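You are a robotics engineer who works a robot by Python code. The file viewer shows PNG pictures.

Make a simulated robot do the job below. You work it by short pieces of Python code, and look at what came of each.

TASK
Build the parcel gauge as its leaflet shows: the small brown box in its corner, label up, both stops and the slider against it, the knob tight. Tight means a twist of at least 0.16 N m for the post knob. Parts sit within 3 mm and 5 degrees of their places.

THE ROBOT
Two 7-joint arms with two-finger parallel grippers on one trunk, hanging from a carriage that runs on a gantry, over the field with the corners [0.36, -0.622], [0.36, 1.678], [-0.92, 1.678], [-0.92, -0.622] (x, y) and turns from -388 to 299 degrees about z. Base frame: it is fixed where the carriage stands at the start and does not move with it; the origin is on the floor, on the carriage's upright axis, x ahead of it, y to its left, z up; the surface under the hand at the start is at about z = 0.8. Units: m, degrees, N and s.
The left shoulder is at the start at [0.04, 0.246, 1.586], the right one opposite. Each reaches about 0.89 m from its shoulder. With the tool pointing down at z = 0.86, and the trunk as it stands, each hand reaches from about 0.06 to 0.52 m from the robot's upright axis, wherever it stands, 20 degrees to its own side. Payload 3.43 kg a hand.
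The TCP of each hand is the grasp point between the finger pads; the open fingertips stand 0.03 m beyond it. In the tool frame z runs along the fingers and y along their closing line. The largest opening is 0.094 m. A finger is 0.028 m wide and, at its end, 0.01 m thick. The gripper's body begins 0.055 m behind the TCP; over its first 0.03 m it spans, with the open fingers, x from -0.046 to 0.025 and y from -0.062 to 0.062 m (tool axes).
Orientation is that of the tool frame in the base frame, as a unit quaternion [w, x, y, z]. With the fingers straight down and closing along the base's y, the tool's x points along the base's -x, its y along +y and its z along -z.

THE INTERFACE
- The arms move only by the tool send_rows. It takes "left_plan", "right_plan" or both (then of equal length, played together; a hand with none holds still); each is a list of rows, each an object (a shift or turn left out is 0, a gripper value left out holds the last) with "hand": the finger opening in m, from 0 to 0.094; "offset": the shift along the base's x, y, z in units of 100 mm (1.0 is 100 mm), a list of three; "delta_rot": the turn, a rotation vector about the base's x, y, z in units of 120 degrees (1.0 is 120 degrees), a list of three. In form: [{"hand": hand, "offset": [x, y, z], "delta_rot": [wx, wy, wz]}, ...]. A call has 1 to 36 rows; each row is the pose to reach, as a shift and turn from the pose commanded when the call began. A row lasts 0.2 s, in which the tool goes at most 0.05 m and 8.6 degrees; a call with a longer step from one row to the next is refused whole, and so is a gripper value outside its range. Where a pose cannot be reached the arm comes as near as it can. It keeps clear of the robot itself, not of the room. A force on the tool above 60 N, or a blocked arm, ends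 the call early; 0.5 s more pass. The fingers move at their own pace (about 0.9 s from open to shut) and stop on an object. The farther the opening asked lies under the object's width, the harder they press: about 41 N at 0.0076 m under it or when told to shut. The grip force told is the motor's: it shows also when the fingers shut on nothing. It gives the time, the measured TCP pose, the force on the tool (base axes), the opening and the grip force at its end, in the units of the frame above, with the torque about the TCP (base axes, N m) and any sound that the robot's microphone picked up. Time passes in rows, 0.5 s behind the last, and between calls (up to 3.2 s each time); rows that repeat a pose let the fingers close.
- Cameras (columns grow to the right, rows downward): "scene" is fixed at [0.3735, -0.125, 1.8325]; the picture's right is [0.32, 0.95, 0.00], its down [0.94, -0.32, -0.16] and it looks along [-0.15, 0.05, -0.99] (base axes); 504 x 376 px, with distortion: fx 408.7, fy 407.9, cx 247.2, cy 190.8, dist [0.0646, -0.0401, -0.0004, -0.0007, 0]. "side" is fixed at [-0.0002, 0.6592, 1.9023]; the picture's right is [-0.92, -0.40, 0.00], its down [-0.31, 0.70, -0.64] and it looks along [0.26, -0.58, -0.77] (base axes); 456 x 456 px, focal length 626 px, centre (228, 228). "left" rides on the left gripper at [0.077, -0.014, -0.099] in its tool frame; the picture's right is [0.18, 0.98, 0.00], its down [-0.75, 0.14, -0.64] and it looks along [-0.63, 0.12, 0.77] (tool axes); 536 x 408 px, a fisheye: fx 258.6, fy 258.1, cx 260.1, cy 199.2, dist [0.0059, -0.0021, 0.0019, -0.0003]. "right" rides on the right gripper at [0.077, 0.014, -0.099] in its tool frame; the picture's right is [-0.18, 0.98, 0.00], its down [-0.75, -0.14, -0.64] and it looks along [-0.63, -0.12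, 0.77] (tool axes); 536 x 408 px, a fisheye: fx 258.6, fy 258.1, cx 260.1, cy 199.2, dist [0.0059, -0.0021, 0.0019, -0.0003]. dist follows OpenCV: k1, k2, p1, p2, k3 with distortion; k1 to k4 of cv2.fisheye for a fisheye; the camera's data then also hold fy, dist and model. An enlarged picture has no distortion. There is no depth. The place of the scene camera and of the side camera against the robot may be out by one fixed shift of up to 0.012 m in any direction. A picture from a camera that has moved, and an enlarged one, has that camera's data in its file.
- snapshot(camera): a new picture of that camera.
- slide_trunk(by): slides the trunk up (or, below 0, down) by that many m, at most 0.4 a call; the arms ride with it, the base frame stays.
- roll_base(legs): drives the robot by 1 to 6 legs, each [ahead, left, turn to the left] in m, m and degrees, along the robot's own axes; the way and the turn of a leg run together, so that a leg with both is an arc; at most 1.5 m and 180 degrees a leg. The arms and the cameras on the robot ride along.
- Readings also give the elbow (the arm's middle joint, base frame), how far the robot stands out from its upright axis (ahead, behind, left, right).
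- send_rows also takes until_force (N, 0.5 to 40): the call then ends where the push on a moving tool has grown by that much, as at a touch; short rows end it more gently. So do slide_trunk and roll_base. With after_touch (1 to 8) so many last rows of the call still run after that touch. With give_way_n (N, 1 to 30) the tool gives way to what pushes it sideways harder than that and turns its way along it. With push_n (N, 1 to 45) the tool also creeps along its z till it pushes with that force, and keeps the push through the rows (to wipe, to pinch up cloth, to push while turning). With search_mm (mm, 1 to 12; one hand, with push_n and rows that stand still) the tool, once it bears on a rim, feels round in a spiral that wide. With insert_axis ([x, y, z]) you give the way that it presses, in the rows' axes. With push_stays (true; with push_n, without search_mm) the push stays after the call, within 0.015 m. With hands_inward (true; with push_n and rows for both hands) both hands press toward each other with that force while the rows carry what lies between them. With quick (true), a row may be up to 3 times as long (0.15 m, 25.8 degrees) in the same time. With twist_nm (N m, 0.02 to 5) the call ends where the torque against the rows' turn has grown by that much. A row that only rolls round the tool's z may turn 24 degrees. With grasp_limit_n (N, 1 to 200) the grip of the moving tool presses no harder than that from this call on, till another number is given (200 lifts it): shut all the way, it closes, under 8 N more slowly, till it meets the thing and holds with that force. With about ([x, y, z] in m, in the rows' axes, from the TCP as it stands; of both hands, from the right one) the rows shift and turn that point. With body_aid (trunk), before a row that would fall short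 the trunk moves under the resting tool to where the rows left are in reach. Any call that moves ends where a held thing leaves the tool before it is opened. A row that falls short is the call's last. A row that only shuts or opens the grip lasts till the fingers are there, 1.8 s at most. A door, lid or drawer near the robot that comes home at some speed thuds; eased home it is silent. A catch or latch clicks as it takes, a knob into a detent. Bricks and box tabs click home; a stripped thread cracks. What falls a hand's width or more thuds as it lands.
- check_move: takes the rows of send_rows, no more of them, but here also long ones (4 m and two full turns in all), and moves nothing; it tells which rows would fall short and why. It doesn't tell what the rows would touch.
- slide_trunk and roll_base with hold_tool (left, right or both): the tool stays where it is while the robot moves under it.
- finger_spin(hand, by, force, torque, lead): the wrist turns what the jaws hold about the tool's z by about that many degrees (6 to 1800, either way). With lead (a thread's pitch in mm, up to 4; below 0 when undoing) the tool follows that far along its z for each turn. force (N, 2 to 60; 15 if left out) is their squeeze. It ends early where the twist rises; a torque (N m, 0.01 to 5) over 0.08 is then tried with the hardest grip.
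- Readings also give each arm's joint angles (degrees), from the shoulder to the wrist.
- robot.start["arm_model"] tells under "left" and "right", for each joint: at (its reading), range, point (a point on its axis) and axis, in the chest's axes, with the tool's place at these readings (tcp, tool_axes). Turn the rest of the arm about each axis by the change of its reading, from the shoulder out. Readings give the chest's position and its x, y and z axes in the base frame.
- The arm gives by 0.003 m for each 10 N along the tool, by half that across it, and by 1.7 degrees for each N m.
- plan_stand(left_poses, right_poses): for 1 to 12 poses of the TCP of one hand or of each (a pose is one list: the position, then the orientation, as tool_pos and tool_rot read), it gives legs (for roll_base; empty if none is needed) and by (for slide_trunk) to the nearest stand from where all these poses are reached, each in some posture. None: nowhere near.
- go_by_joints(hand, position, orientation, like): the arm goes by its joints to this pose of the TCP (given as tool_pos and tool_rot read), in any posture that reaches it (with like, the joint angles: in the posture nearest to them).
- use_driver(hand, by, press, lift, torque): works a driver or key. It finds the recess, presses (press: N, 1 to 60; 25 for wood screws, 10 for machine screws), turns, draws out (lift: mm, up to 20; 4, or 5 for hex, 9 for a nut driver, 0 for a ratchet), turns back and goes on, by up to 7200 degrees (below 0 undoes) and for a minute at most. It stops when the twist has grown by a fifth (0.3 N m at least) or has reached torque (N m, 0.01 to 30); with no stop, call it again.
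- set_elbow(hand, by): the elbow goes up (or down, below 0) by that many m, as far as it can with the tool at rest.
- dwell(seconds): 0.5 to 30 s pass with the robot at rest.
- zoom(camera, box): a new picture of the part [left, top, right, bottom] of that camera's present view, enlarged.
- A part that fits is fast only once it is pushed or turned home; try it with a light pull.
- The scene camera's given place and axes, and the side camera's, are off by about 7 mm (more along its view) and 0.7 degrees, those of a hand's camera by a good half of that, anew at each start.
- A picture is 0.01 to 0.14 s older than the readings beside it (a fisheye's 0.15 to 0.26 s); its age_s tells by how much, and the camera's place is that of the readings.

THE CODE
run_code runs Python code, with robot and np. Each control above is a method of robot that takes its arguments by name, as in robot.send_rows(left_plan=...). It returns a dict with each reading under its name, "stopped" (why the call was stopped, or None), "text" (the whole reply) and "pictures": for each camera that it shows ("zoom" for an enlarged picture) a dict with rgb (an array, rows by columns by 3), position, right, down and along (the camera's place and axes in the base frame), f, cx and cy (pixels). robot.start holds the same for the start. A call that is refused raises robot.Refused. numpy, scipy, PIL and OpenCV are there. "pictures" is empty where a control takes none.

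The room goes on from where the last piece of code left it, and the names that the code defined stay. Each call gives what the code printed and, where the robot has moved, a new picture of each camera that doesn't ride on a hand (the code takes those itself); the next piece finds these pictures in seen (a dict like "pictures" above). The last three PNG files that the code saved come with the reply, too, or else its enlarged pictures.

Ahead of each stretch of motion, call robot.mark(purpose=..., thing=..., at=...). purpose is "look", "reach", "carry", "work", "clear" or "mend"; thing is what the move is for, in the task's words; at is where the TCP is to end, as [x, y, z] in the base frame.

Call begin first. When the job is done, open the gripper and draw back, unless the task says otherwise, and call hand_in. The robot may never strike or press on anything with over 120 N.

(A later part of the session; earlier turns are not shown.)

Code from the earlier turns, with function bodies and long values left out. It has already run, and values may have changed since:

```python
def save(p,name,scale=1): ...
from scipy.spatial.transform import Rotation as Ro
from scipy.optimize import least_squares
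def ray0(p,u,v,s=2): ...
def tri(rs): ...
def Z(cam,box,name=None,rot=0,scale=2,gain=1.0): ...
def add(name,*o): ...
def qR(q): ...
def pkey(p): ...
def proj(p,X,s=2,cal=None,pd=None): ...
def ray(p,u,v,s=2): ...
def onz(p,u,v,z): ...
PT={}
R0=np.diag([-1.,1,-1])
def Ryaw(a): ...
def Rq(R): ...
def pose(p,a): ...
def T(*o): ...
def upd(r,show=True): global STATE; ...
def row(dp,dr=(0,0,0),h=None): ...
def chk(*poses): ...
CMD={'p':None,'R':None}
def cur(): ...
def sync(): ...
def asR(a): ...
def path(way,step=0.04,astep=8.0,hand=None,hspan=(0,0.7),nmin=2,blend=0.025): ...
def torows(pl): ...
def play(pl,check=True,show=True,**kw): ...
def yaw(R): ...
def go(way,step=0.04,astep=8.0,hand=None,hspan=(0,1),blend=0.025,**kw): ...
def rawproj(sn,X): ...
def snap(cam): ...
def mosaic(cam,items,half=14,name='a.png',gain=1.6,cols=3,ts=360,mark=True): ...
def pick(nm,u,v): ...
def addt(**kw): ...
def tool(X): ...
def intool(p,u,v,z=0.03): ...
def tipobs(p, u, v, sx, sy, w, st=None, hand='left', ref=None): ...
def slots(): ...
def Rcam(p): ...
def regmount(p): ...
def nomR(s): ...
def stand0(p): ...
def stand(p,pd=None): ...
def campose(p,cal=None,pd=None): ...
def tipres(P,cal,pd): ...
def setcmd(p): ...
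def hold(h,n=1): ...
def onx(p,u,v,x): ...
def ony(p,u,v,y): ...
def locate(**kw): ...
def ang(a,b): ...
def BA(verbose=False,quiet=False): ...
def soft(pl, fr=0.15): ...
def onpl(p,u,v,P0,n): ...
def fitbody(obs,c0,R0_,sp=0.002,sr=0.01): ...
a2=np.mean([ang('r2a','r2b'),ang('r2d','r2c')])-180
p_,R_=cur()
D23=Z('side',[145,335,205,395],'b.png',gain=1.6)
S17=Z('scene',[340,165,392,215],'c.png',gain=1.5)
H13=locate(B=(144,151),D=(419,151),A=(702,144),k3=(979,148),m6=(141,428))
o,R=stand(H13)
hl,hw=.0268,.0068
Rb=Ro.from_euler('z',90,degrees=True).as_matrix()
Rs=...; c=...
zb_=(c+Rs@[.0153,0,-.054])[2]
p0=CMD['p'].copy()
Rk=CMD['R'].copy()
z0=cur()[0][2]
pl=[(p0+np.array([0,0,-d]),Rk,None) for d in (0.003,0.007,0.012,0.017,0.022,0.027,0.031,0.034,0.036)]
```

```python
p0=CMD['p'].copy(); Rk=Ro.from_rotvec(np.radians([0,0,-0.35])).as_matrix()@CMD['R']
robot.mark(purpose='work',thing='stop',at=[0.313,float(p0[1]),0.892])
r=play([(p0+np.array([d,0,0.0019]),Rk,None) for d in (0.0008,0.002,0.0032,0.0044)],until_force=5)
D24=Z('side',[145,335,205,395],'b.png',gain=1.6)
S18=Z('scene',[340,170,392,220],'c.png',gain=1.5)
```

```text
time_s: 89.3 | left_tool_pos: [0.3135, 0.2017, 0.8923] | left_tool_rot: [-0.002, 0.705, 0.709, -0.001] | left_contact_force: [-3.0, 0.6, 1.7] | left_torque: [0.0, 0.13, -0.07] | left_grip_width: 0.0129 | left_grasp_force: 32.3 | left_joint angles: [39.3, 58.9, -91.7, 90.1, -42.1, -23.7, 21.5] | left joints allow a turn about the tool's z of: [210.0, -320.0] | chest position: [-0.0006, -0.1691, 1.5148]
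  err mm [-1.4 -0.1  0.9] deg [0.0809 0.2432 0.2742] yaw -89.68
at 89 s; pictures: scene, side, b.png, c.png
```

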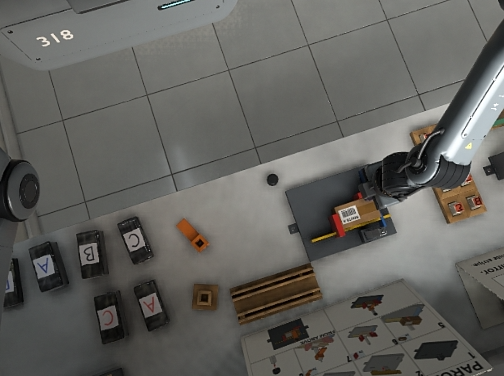

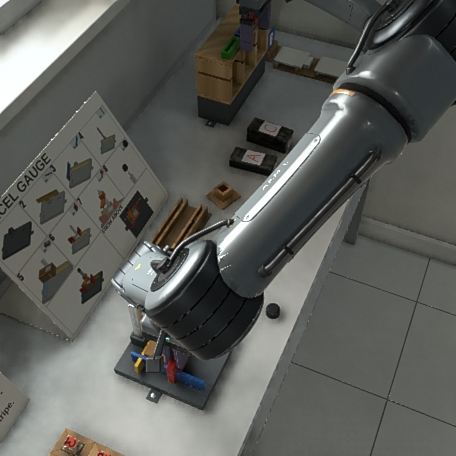

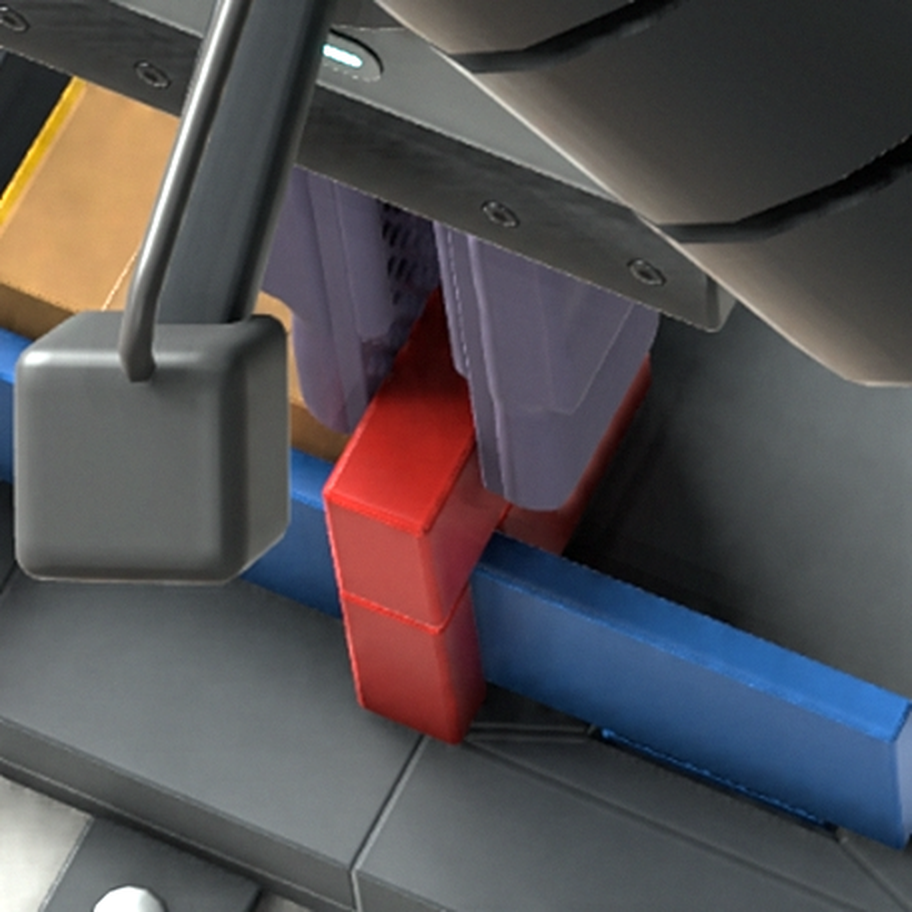

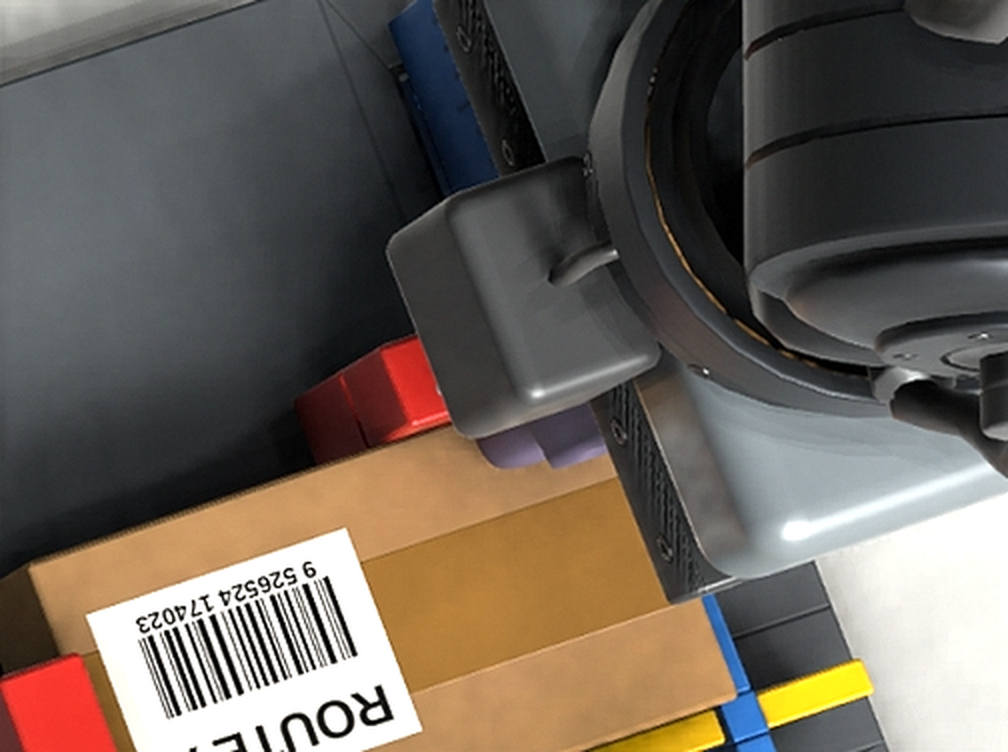

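```python
BA(quiet=True); K=slots()['K']; print(K)
sc_=np.mean([PT[k] for k in('sl1','sl2','sl3','sl4')],0); sa=np.mean([ang('sl1','sl2'),ang('sl4','sl3'),ang('sl4','sl1')-90,ang('sl3','sl2')-90]); print(sc_,sa,PT['sa1'],PT['sa2'],PT['knob'],PT['A'])
LEAN=25
def Rlean(a,l=LEAN): return Ro.from_euler('z',a,degrees=True).as_matrix()@Ro.from_euler('y',l,degrees=True).as_matrix()@R0
Rg=Rlean(sa); print(Rg[:,2])
G=sc_+[0,0,-0.009]; TG=G-0.03*Rg[:,2]; print(TG)
p0=CMD['p'].copy()
def plan_sl(): 
    p0=CMD['p'].copy()
    return soft(path([([p0[0],p0[1],0.928],-89.8),([0.305,0.12,0.94],-75),(TG+[0,0,0.065],Rg),(TG+[0,0,0.028],Rg)],step=0.04,blend=0.014,hand=0.056,hspan=(0.3,1)))
pl=plan_sl(); print(len(pl)); print(robot.check_move(left_plan=torows(pl))['text'])
Rp=Rlean(0); TP=np.array([K[0],K[1],0.9605+0.005+0.026-0.009])-0.03*Rp[:,2]
ext=[(TG,Rg,None),(TG+[0,0,.1],Rg,None),(TP+[0,0,0.005],Rp,None),(TP-[0,0,0.11],Rp,None)]
print(robot.check_move(left_plan=torows(pl+ext))['text'])
```

```text
rms sig 0.7816513638246937
[0.4061 0.1728 0.8451]
[ 0.2973 -0.2202  0.8273] 25.949027800275854 [ 0.2244 -0.2407  0.8061] [ 0.2357 -0.2654  0.8064] [0.2006 0.003  0.8201] [0.2406 0.0233 0.8174]
[-0.38   -0.1849 -0.9063]
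[ 0.3087 -0.2146  0.8455]
19
every row is in reach
every row is in reach
at 89 s; pictures: scene, side
```

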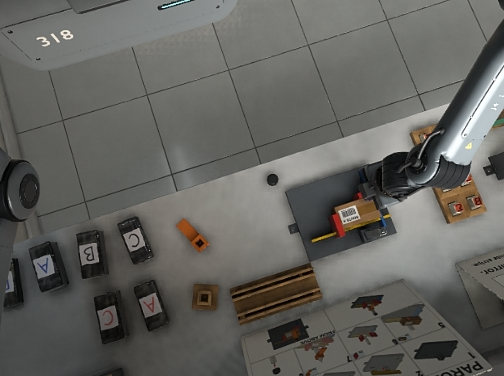

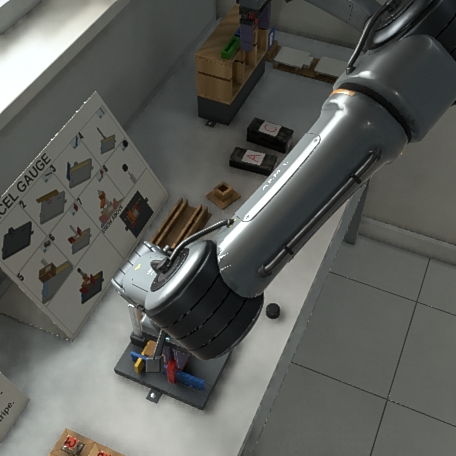

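```python
p0=CMD['p'].copy()
robot.mark(purpose='clear',thing='stop',at=[float(p0[0]),float(p0[1]),0.925])
r=play(hold(0.034),check=False)
CMD['p']=(CMD['p']+cur()[0])/2
robot.mark(purpose='reach',thing='slider',at=[float(x) for x in TG])
r=play(plan_sl())
if r:
    mosaic('left',['sl1','sl2','sl3','sl4','sa1','sa2'],half=10,cols=3,ts=280,name='a.png')
    S19=Z('scene',[322,180,392,250],'b.png',gain=1.4)
    D25=Z('side',[120,290,215,395],'c.png',gain=1.6)
```

```text
time_s: 90.3 | left_tool_pos: [0.314, 0.2016, 0.8927] | left_tool_rot: [0.002, 0.706, 0.709, 0.0] | left_contact_force: [-1.0, 0.5, -0.1] | left_mean force: [-1.17, 0.2, 0.35] | left_torque: [0.0, -0.02, 0.02] | left_grip_width: 0.0335 | left_grasp_force: 0.0 | left_joint angles: [39.3, 59.0, -91.7, 90.1, -41.7, -23.6, 21.1] | left joints allow a turn about the tool's z of: [210.0, -320.0] | chest position: [-0.0003, -0.1692, 1.5148]
  err mm [-0.9 -0.2  1.3] deg [-0.1619 -0.162   0.1929] yaw -89.76
time_s: 94.6 | left_tool_pos: [0.3096, -0.2156, 0.8732] | left_tool_rot: [-0.209, -0.221, 0.951, -0.048] | left_contact_force: [-0.1, 0.7, -0.8] | left_torque: [-0.03, -0.01, -0.01] | left_grip_width: 0.0556 | left_grasp_force: 0.1 | left_joint angles: [39.5, -3.3, -80.7, 41.4, -67.7, -17.5, 150.3] | left joints allow a turn about the tool's z of: [360.0, -60.0] | chest position: [0.0003, -0.1694, 1.5166]
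  err mm [ 0.8877 -0.9879 -0.2808] deg [ 0.1545 -0.1748  0.2024] yaw 26.17
at 95 s; pictures: scene, side, a.png, b.png, c.png
```

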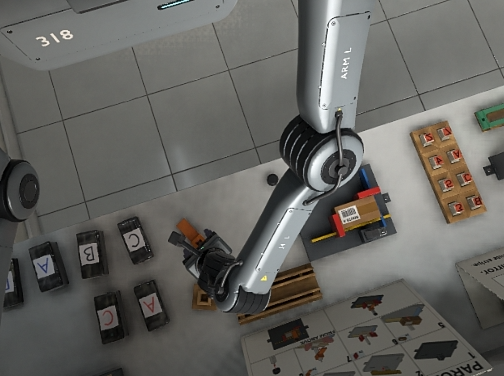

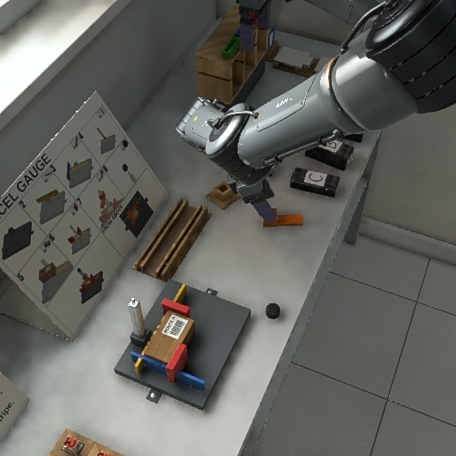

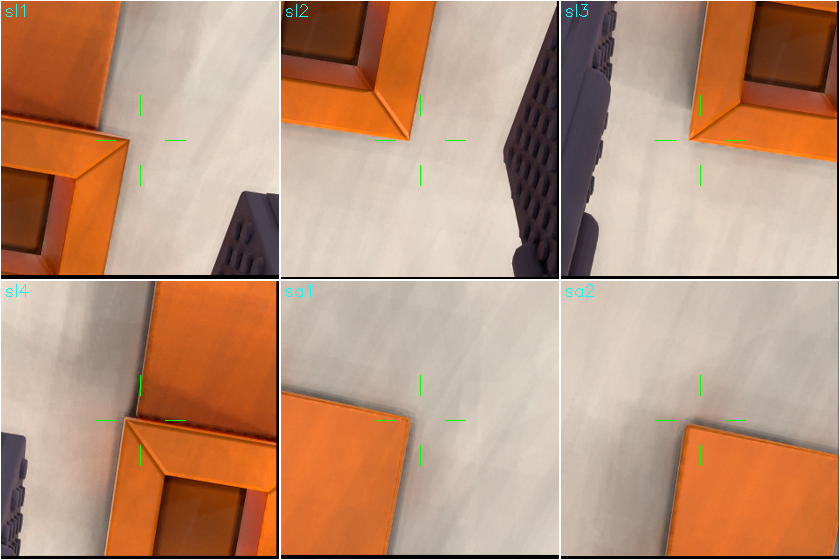

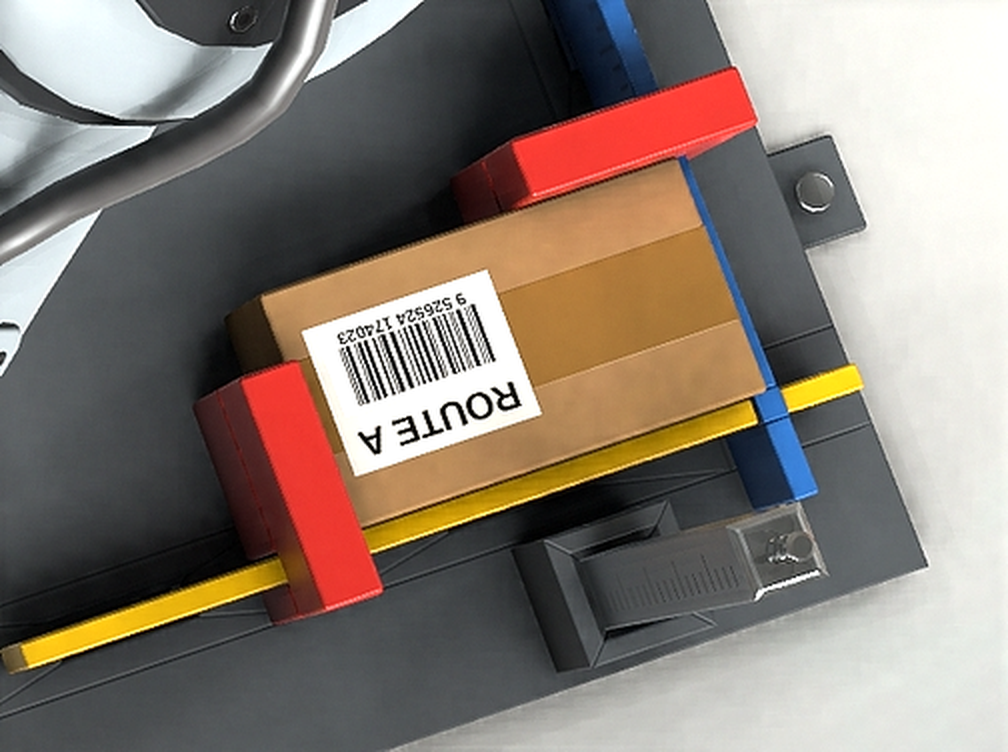

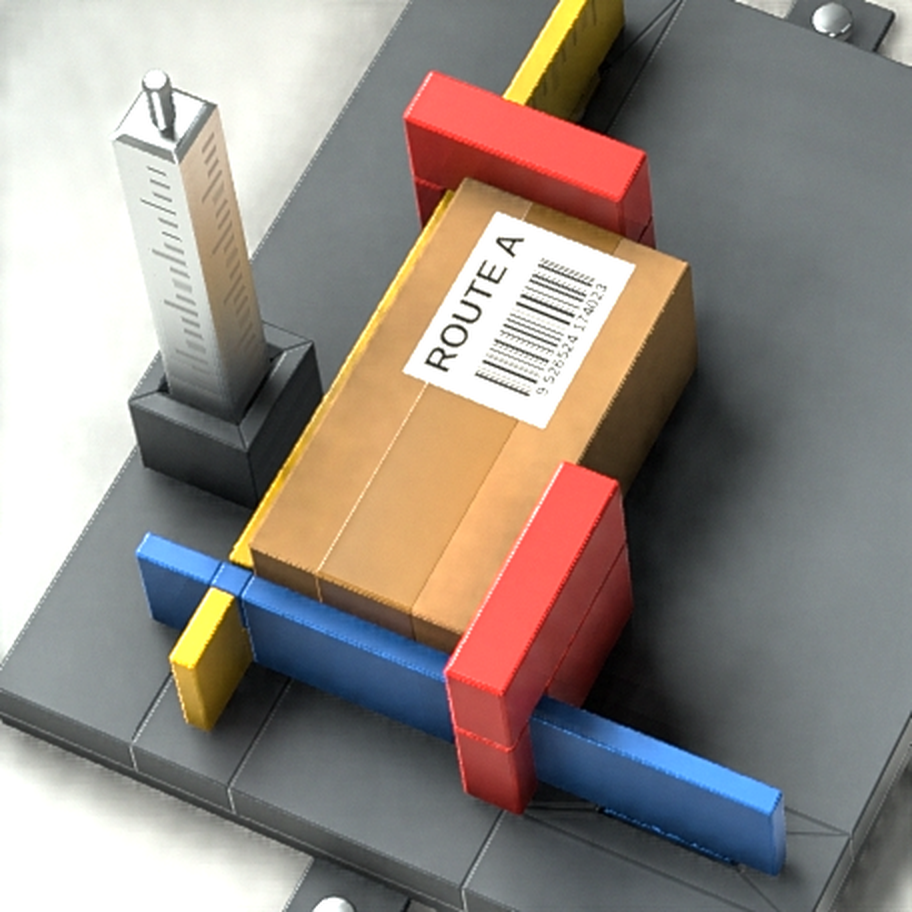

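```python
print('stop2',T((S19,532,196),(D25,563,462)),T((S19,759,121),(D25,444,673)),T((S19,738,66),(D25,502,695)),sep='\n')
print('box',T((S19,261,295),(D25,689,264)),T((S19,769,387),(D25,248,547)),sep='\n')
print('stud',T((S19,798,546),(D25,156,79)))
H14=locate(sl1=(129,140),sl2=(410,140),sl3=(689,139),sl4=(125,417),sa1=(410,418),sa2=(686,424))
print(CMD['p'])
CMD['p']=CMD['p']+0.7*(stand(H14)[0]-CMD['p'])
pl=soft(path([(TG,Rg)],step=0.015),0.3)
pl.append((pl[-1][0],pl[-1][1],0.0))
r=play(pl)
r=robot.snapshot(camera='left'); save(r['pictures']['left'],'a.png',1.5)
D26=Z('side',[250,190,312,240],'b.png',gain=1.6)
```

```text
stop2
(array([0.3191, 0.1752, 0.8722]), [0.0, 0.0])
(array([0.3191, 0.2287, 0.8725]), [0.0, 0.0])
(array([0.306 , 0.2286, 0.8731]), [0.2, 0.2])
box
(array([0.3202, 0.114 , 0.8589]), [0.0, 0.0])
(array([0.3749, 0.2139, 0.8588]), [0.0, 0.0])
stud (array([0.4063, 0.1727, 0.9609]), [0.0, 0.0])
stand [ 0.3092 -0.2148  0.8731] yaw 26.16 z [-0.3772 -0.1831 -0.9079] shift [-0.9659  1.5601  0.0355] res mm 0.9013322654574948
[ 0.3087 -0.2146  0.8735]
time_s: 96.9 | left_tool_pos: [0.3087, -0.2145, 0.8452] | left_tool_rot: [-0.209, -0.221, 0.951, -0.048] | left_contact_force: [-0.4, 0.0, -0.1] | left_torque: [0.02, 0.03, -0.01] | left_grip_width: 0.031 | left_grasp_force: 30.8 | left_joint angles: [39.1, -8.9, -82.5, 27.9, -63.7, -13.4, 143.0] | left joints allow a turn about the tool's z of: [360.0, -60.0] | chest position: [0.0003, -0.1694, 1.5166]
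  err mm [-0.0123  0.1121 -0.2808] deg [ 0.1545 -0.1748  0.2024] yaw 26.17
at 97 s; pictures: scene, side, a.png, b.png
```

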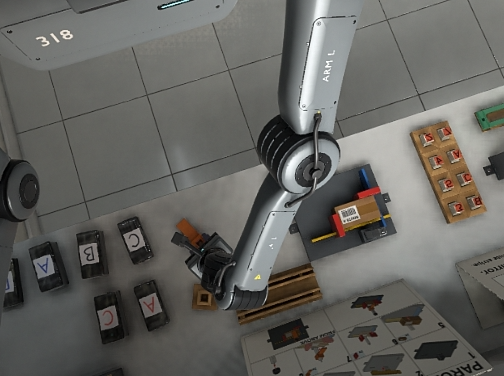

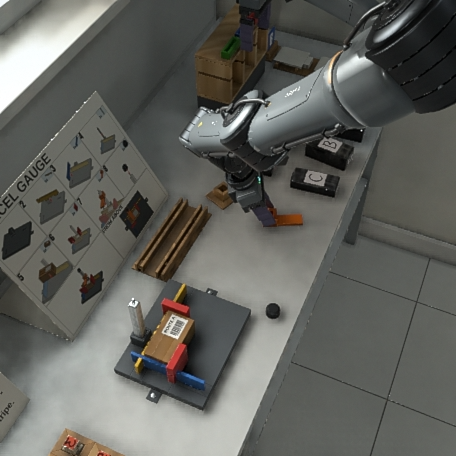

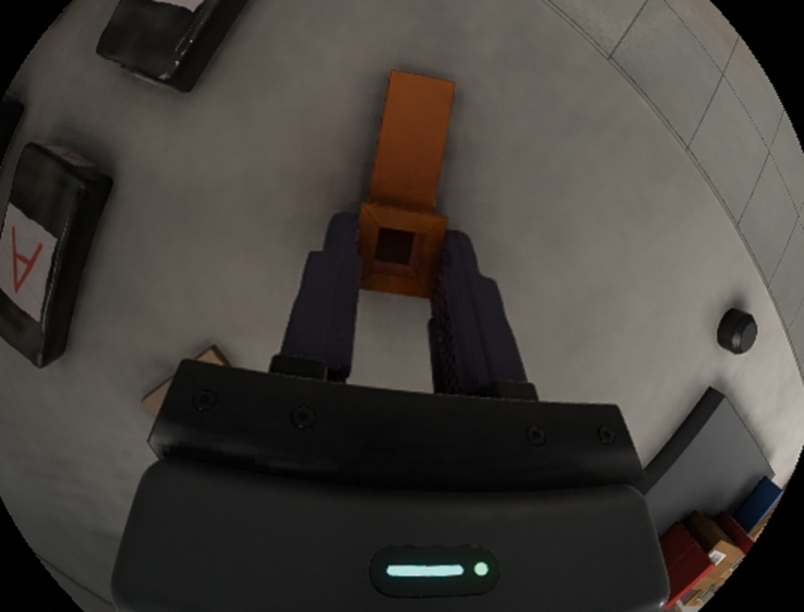

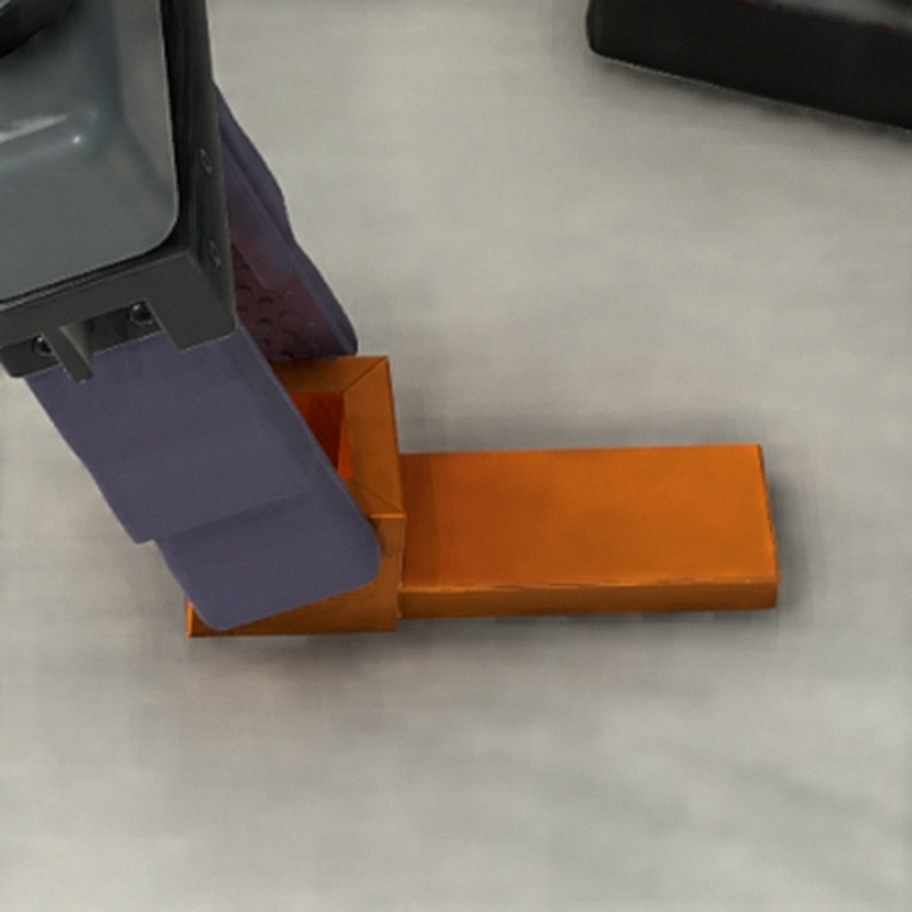

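```python
p0=CMD['p'].copy(); stud=np.array([.4063,.1727,.9609])
TP=np.array([stud[0]+0.03*np.sin(np.radians(LEAN)),stud[1],1.005])
robot.mark(purpose='carry',thing='slider',at=[float(TP[0]),float(TP[1]),0.904])
pl=soft(path([([p0[0],p0[1],0.89],Rg),([TP[0]-.02,0.08,1.022],Rlean(3)),([TP[0],TP[1],1.028],Rp),(TP,Rp)],step=0.035,blend=0.014))
r=play(pl)
if r:
    r=robot.snapshot(camera='left'); save(r['pictures']['left'],'a.png',1.5)
    L7=Z('left',[228,125,308,205],'b.png',gain=2)
    D27=Z('side',[105,268,175,338],'c.png',gain=1.6)
```

```text
time_s: 100.8 | left_tool_pos: [0.4198, 0.1719, 1.005] | left_tool_rot: [-0.215, -0.001, 0.977, 0.002] | left_contact_force: [-0.9, 0.5, -0.1] | left_torque: [0.03, 0.01, -0.01] | left_grip_width: 0.031 | left_grasp_force: 31.5 | left_joint angles: [74.9, 35.1, -118.7, 66.5, -71.7, 16.3, 122.3] | left joints allow a turn about the tool's z of: [310.0, -50.0] | chest position: [-0.0008, -0.1692, 1.5184]
  err mm [ 0.8215 -0.8     0.    ] deg [ 0.2485 -0.1785  0.0622] yaw 0.12
at 101 s; pictures: scene, side, a.png, b.png, c.png
```

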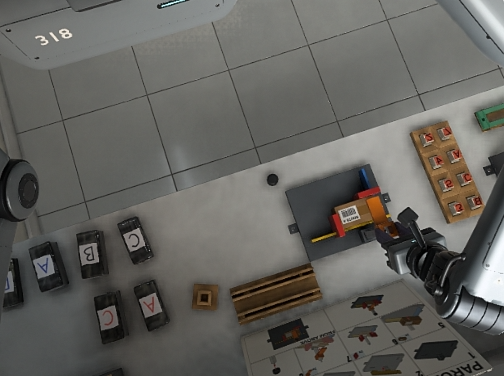

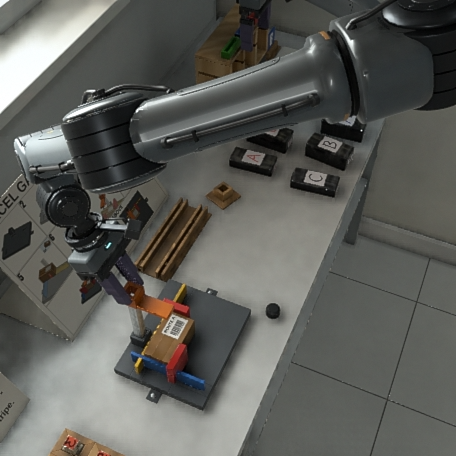

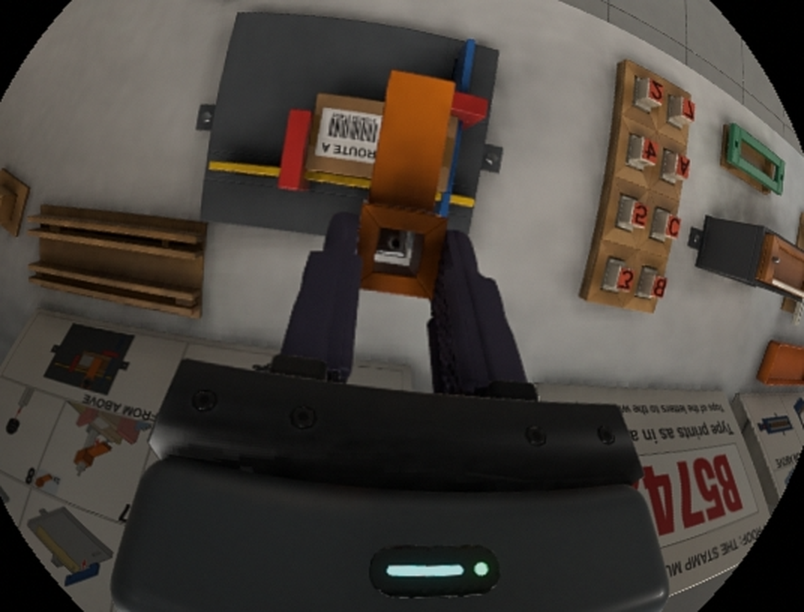

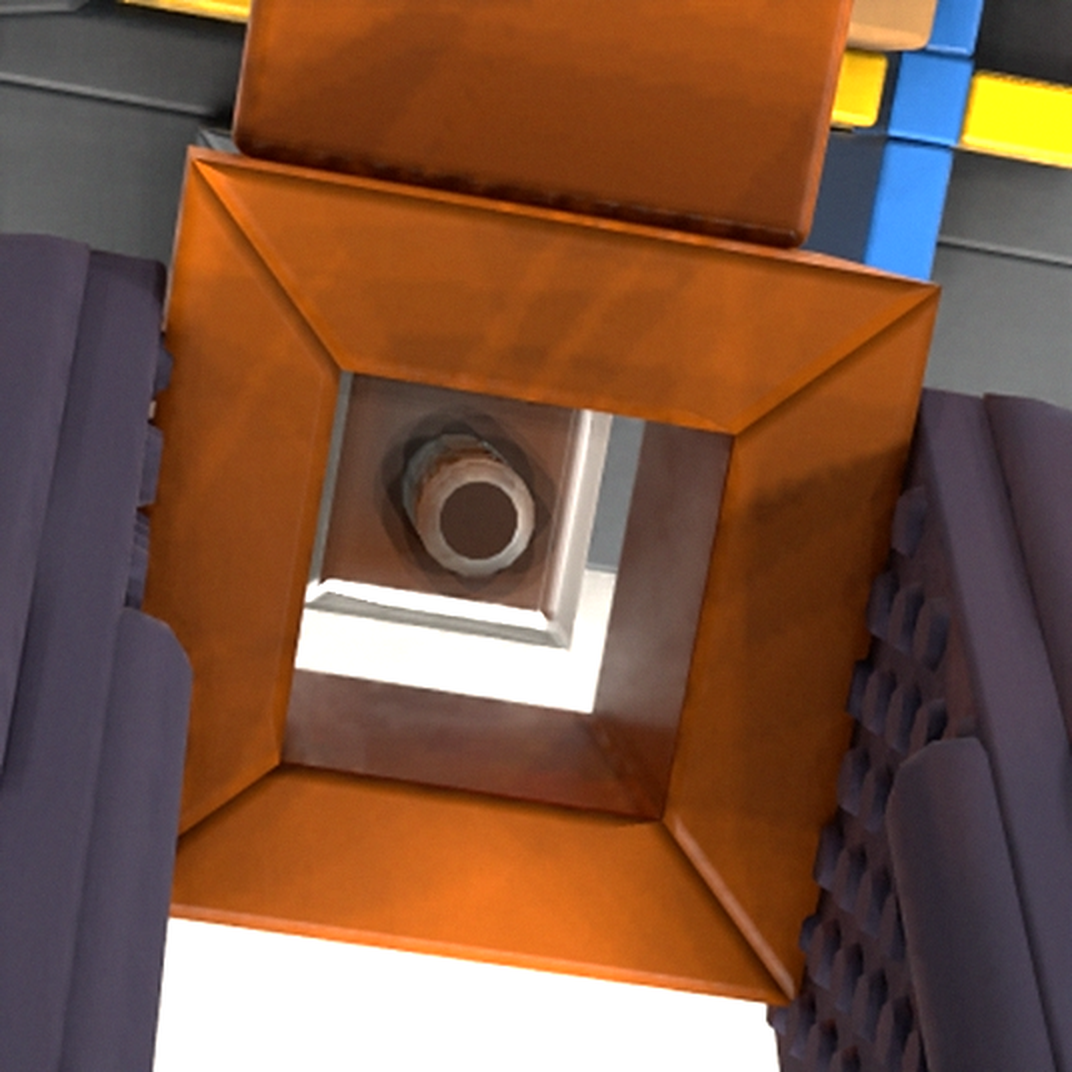

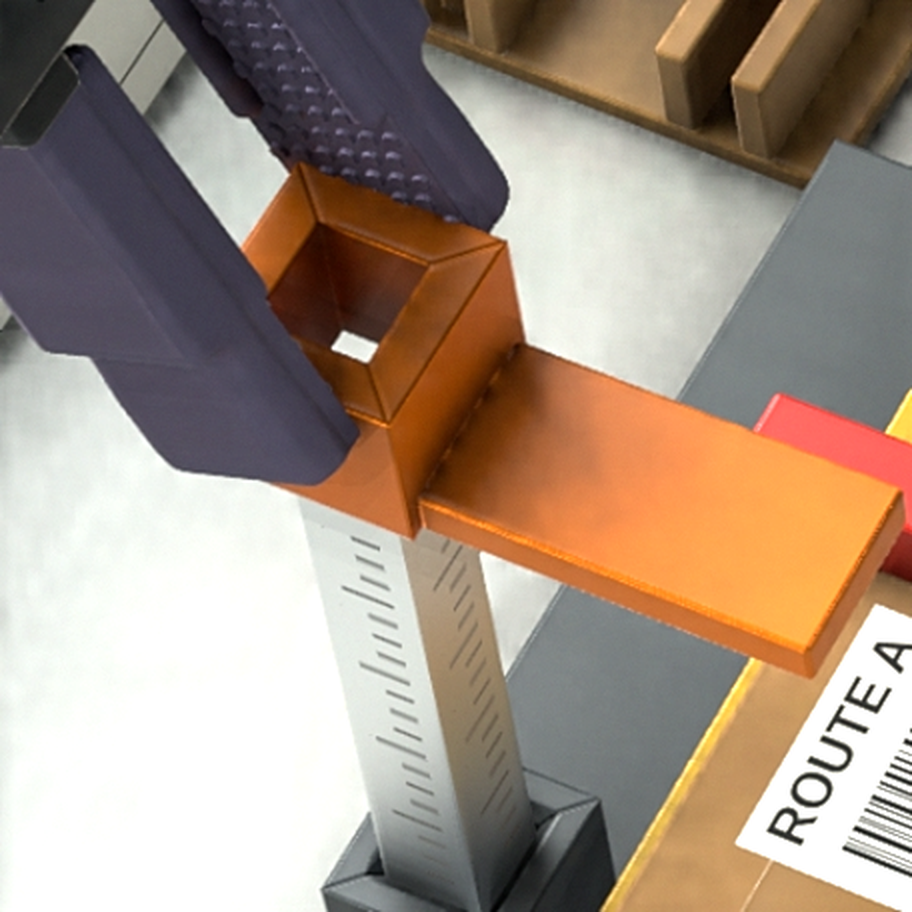

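```python
PT['studt']=stud
mosaic('left',['A','B','C','m7','scr1','studt'],half=10,cols=3,ts=280,name='a.png')
print(T((L7,190,147),(D27,506,241)),T((L7,940,285),(D27,388,424)),T((L7,168,917),(D27,302,162)),sep='\n')
zt=0.9865
print('hole',np.mean([onz(L7,u,v,zt) for u,v in[(342,371),(735,434),(664,821),(279,764)]],0),'stud',onz(L7,479,520,.9609),'post corner',onz(L7,569,648,.9465))
print('arm',onz(D27,807,653,0.9665),onz(D27,899,490,0.9665),onz(D27,419,498,0.9665))
```

```text
(array([0.39  , 0.1558, 0.9873]), [0.6, 0.6])
(array([0.3902, 0.1876, 0.9873]), [0.4, 0.4])
(array([0.4201, 0.1589, 0.9922]), [0.6, 0.6])
hole [0.406  0.1717 0.9865] stud [0.4056 0.1728 0.9609] post corner [0.4134 0.1806 0.9465]
arm [0.3316 0.1858 0.9665] [0.3321 0.1584 0.9665] [0.3899 0.1855 0.9665]
at 101 s; pictures: a.png
```

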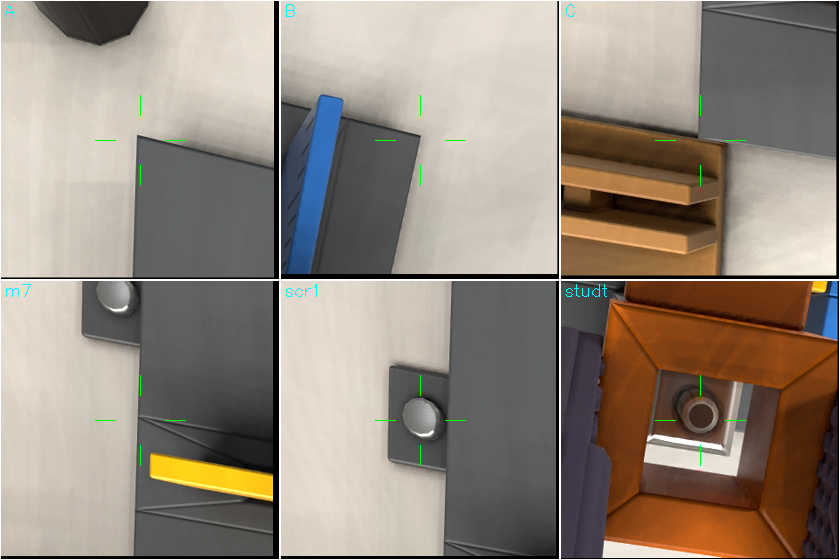

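```python
p0=CMD['p'].copy(); Rk=CMD['R'].copy(); z0=cur()[0][2]
pl=[(p0+np.array([-0.0003,0.0008,-d]),Rk,None) for d in list(np.arange(0.005,0.101,0.005))+[0.103,0.106]]
r=play(pl,until_force=9)
print(cur()[0][2]-z0)
D28=Z('side',[112,285,195,368],'b.png',gain=1.6)
r=robot.snapshot(camera='left'); save(r['pictures']['left'],'a.png',1.5)
```

```text
time_s: 105.9 | left_tool_pos: [0.419, 0.1731, 0.9036] | left_tool_rot: [-0.22, -0.001, 0.976, 0.001] | left_contact_force: [1.3, -0.7, 1.0] | left_torque: [-0.07, -0.04, 0.01] | left_grip_width: 0.031 | left_grasp_force: 31.4 | left_joint angles: [62.1, 20.7, -125.5, 38.5, -63.4, 26.1, 115.1] | left joints allow a turn about the tool's z of: [300.0, -90.0] | chest position: [-0.0005, -0.1691, 1.5179] | stopped in row 22 (left hand): the force on the tool changed by as much as was asked; the commanded pose now lies on the row's line, as far along as the tool got
STOPPED stopped in row 22 (left hand): the force on the tool changed by as much as was asked; the commanded pose now lies on the row's line, as far along as the tool got
  err mm [0. 0. 0.] deg [0. 0. 0.] yaw 0.12
-0.10139999999999993
at 106 s; pictures: scene, side, b.png, a.png
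```

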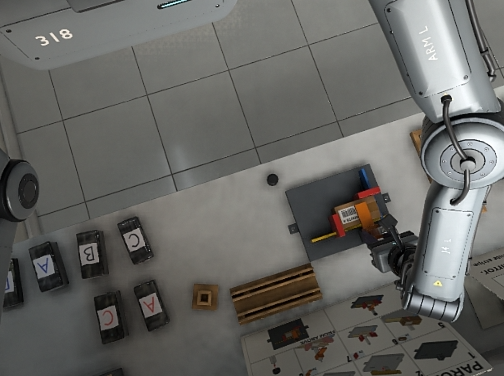

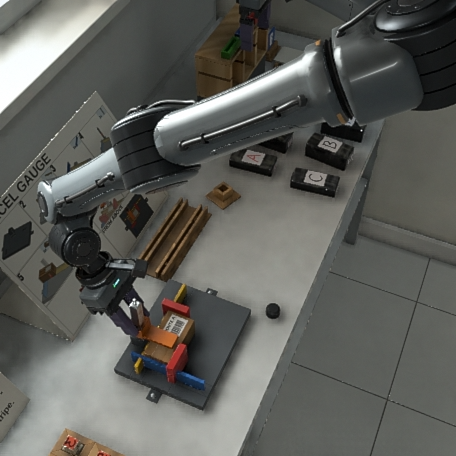

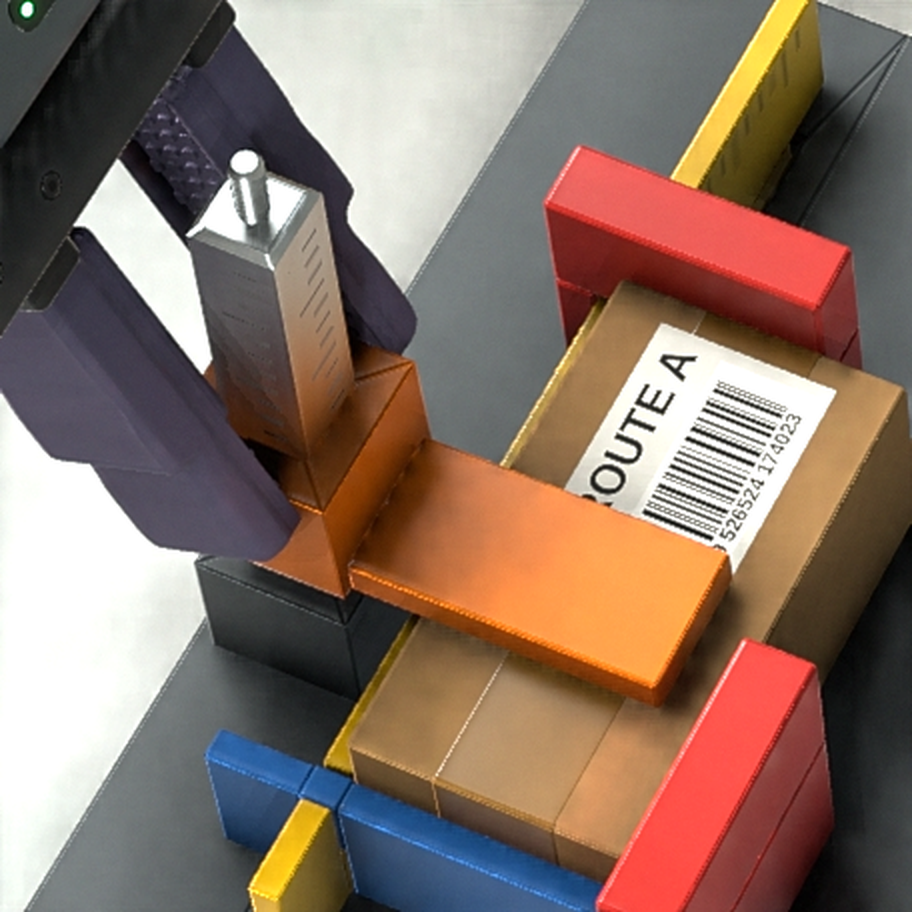

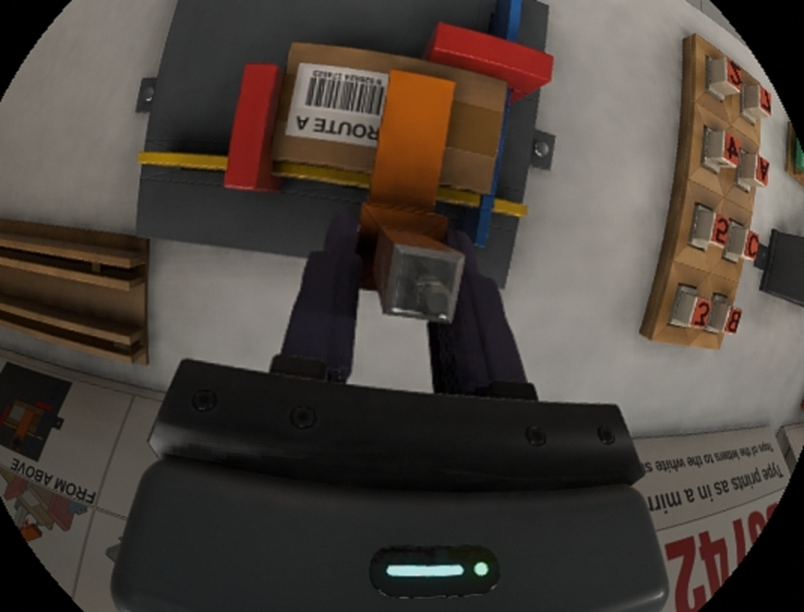

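```python
print('slider',onz(D28,656,684,.8648),onz(D28,728,552,.8648),onz(D28,351,566,.8648))
S20=Z('scene',[262,171,282,189],'a.png',gain=2.2)
D29=Z('side',[261,299,285,323],'b.png',gain=2.2)
vs=[(430,287),(487,322),(524,385),(367,525),(329,472),(315,403),(327,336),(372,293)]
V=np.array([onz(*pick('knob',u,v),0.8155) for u,v in vs])
f=least_squares(lambda x:np.linalg.norm(V[:,:2]-x[:2],axis=1)-x[2],[.2,.003,.014]); print(f.x,f.fun*1000)
print(np.degrees(np.arctan2(V[:,1]-f.x[1],V[:,0]-f.x[0]))%30)
```

```text
slider [0.3312 0.1852 0.8648] [0.3316 0.158  0.8648] [0.3886 0.1863 0.8648]
[0.2009 0.0025 0.0149] [-0.0459 -0.0159  0.0597 -0.055   0.0563 -0.0929  0.1862 -0.0926]
[13.8081 13.3162 13.1049 12.9906 13.5944 13.7829 14.3793 13.6429]
at 106 s; pictures: a.png, b.png
```

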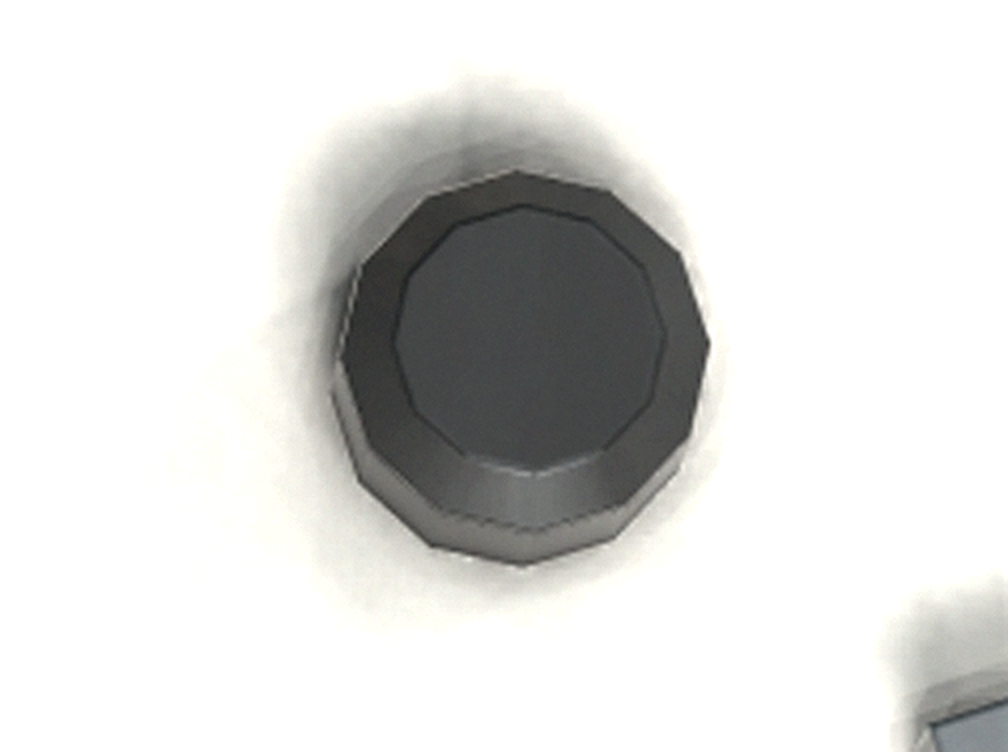

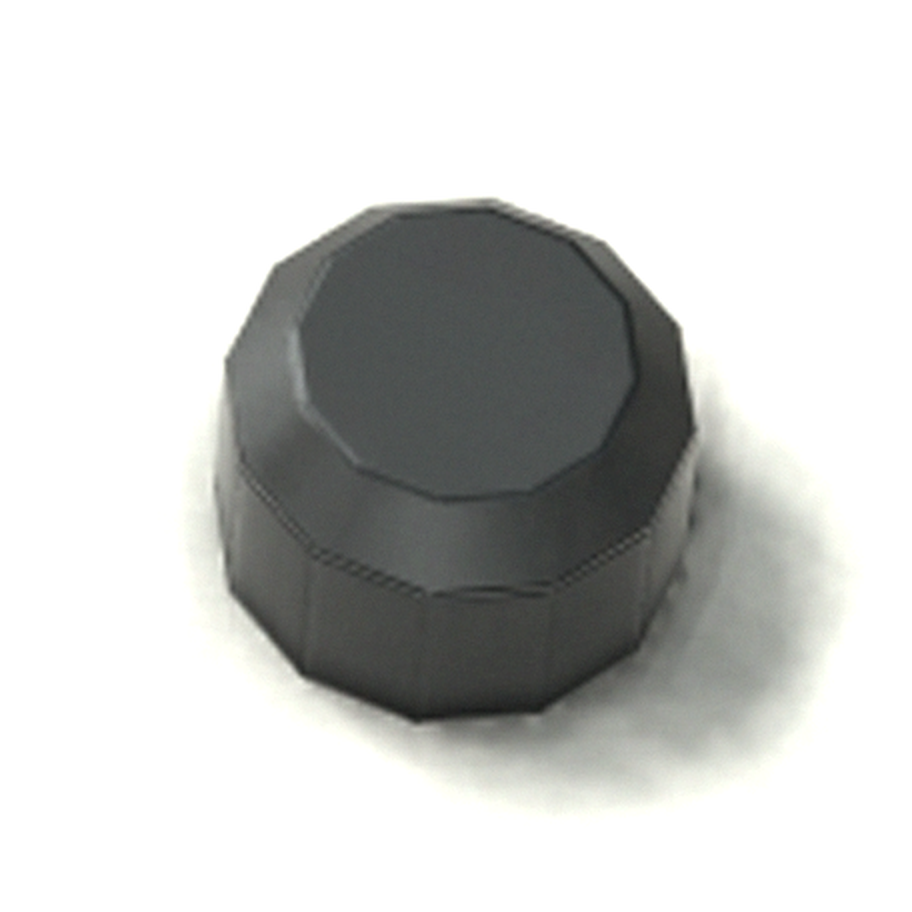

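```python
kt,e=T((S20,530,340),(D29,465,352)); print(kt,e, 'bottom',onx(D29,418,722,0.2009+0.015*np.cos(np.radians(73.6))))
kn=np.array([kt[0],kt[1],0.834]); ka=-1.4
p0=CMD['p'].copy(); Rk=CMD['R'].copy()
robot.mark(purpose='clear',thing='slider',at=[float(p0[0]+.01),float(p0[1]),1.01])
r=play(hold(0.056),check=False)
robot.mark(purpose='reach',thing='knob',at=[float(x) for x in kn])
pl=soft(path([(p0+[0.012,0,0.115],Rk),([0.34,0.10,1.012],Rlean(0,14)),(kn+[0,0,0.075],ka),(kn+[0,0,0.03],ka)],step=0.04,blend=0.014))
r=play(pl)
if r:
    PT['knob']=kt
    mosaic('left',['knob','A','m7','scr1'],half=22,cols=2,ts=400,name='a.png')
    S21=Z('scene',[322,180,392,250],'b.png',gain=1.4)
    D30=Z('side',[112,285,195,368],'c.png',gain=1.6)
```

```text
[0.2009 0.0023 0.819 ] [0.1, 0.1] bottom [ 0.2051 -0.0091  0.7551]
time_s: 107.0 | left_tool_pos: [0.4181, 0.1733, 0.9034] | left_tool_rot: [-0.215, -0.001, 0.977, -0.001] | left_contact_force: [0.3, -0.4, 0.1] | left_mean force: [0.42, 0.0, 0.25] | left_torque: [0.03, -0.01, 0.02] | left_grip_width: 0.0558 | left_grasp_force: 0.0 | left_joint angles: [62.3, 21.7, -124.7, 40.0, -63.0, 24.9, 115.3] | left joints allow a turn about the tool's z of: [300.0, -90.0] | chest position: [-0.0007, -0.1693, 1.518]
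  err mm [-0.9  0.2 -0.2] deg [-0.223  -0.5841  0.0497] yaw 0.12
time_s: 110.0 | left_tool_pos: [0.1989, 0.004, 0.8637] | left_tool_rot: [0.003, 0.012, 1.0, -0.002] | left_contact_force: [0.0, 0.1, 1.2] | left_torque: [0.0, 0.02, -0.04] | left_grip_width: 0.0558 | left_grasp_force: 0.1 | left_joint angles: [46.7, 34.3, -120.1, 98.9, -35.4, -42.1, 141.6] | left joints allow a turn about the tool's z of: [330.0, -190.0] | chest position: [-0.0007, -0.1692, 1.5182]
  err mm [-1.9849  1.6532 -0.3   ] deg [-0.2333 -0.3409  0.025 ] yaw -1.38
at 110 s; pictures: scene, side, a.png, b.png, c.png
```

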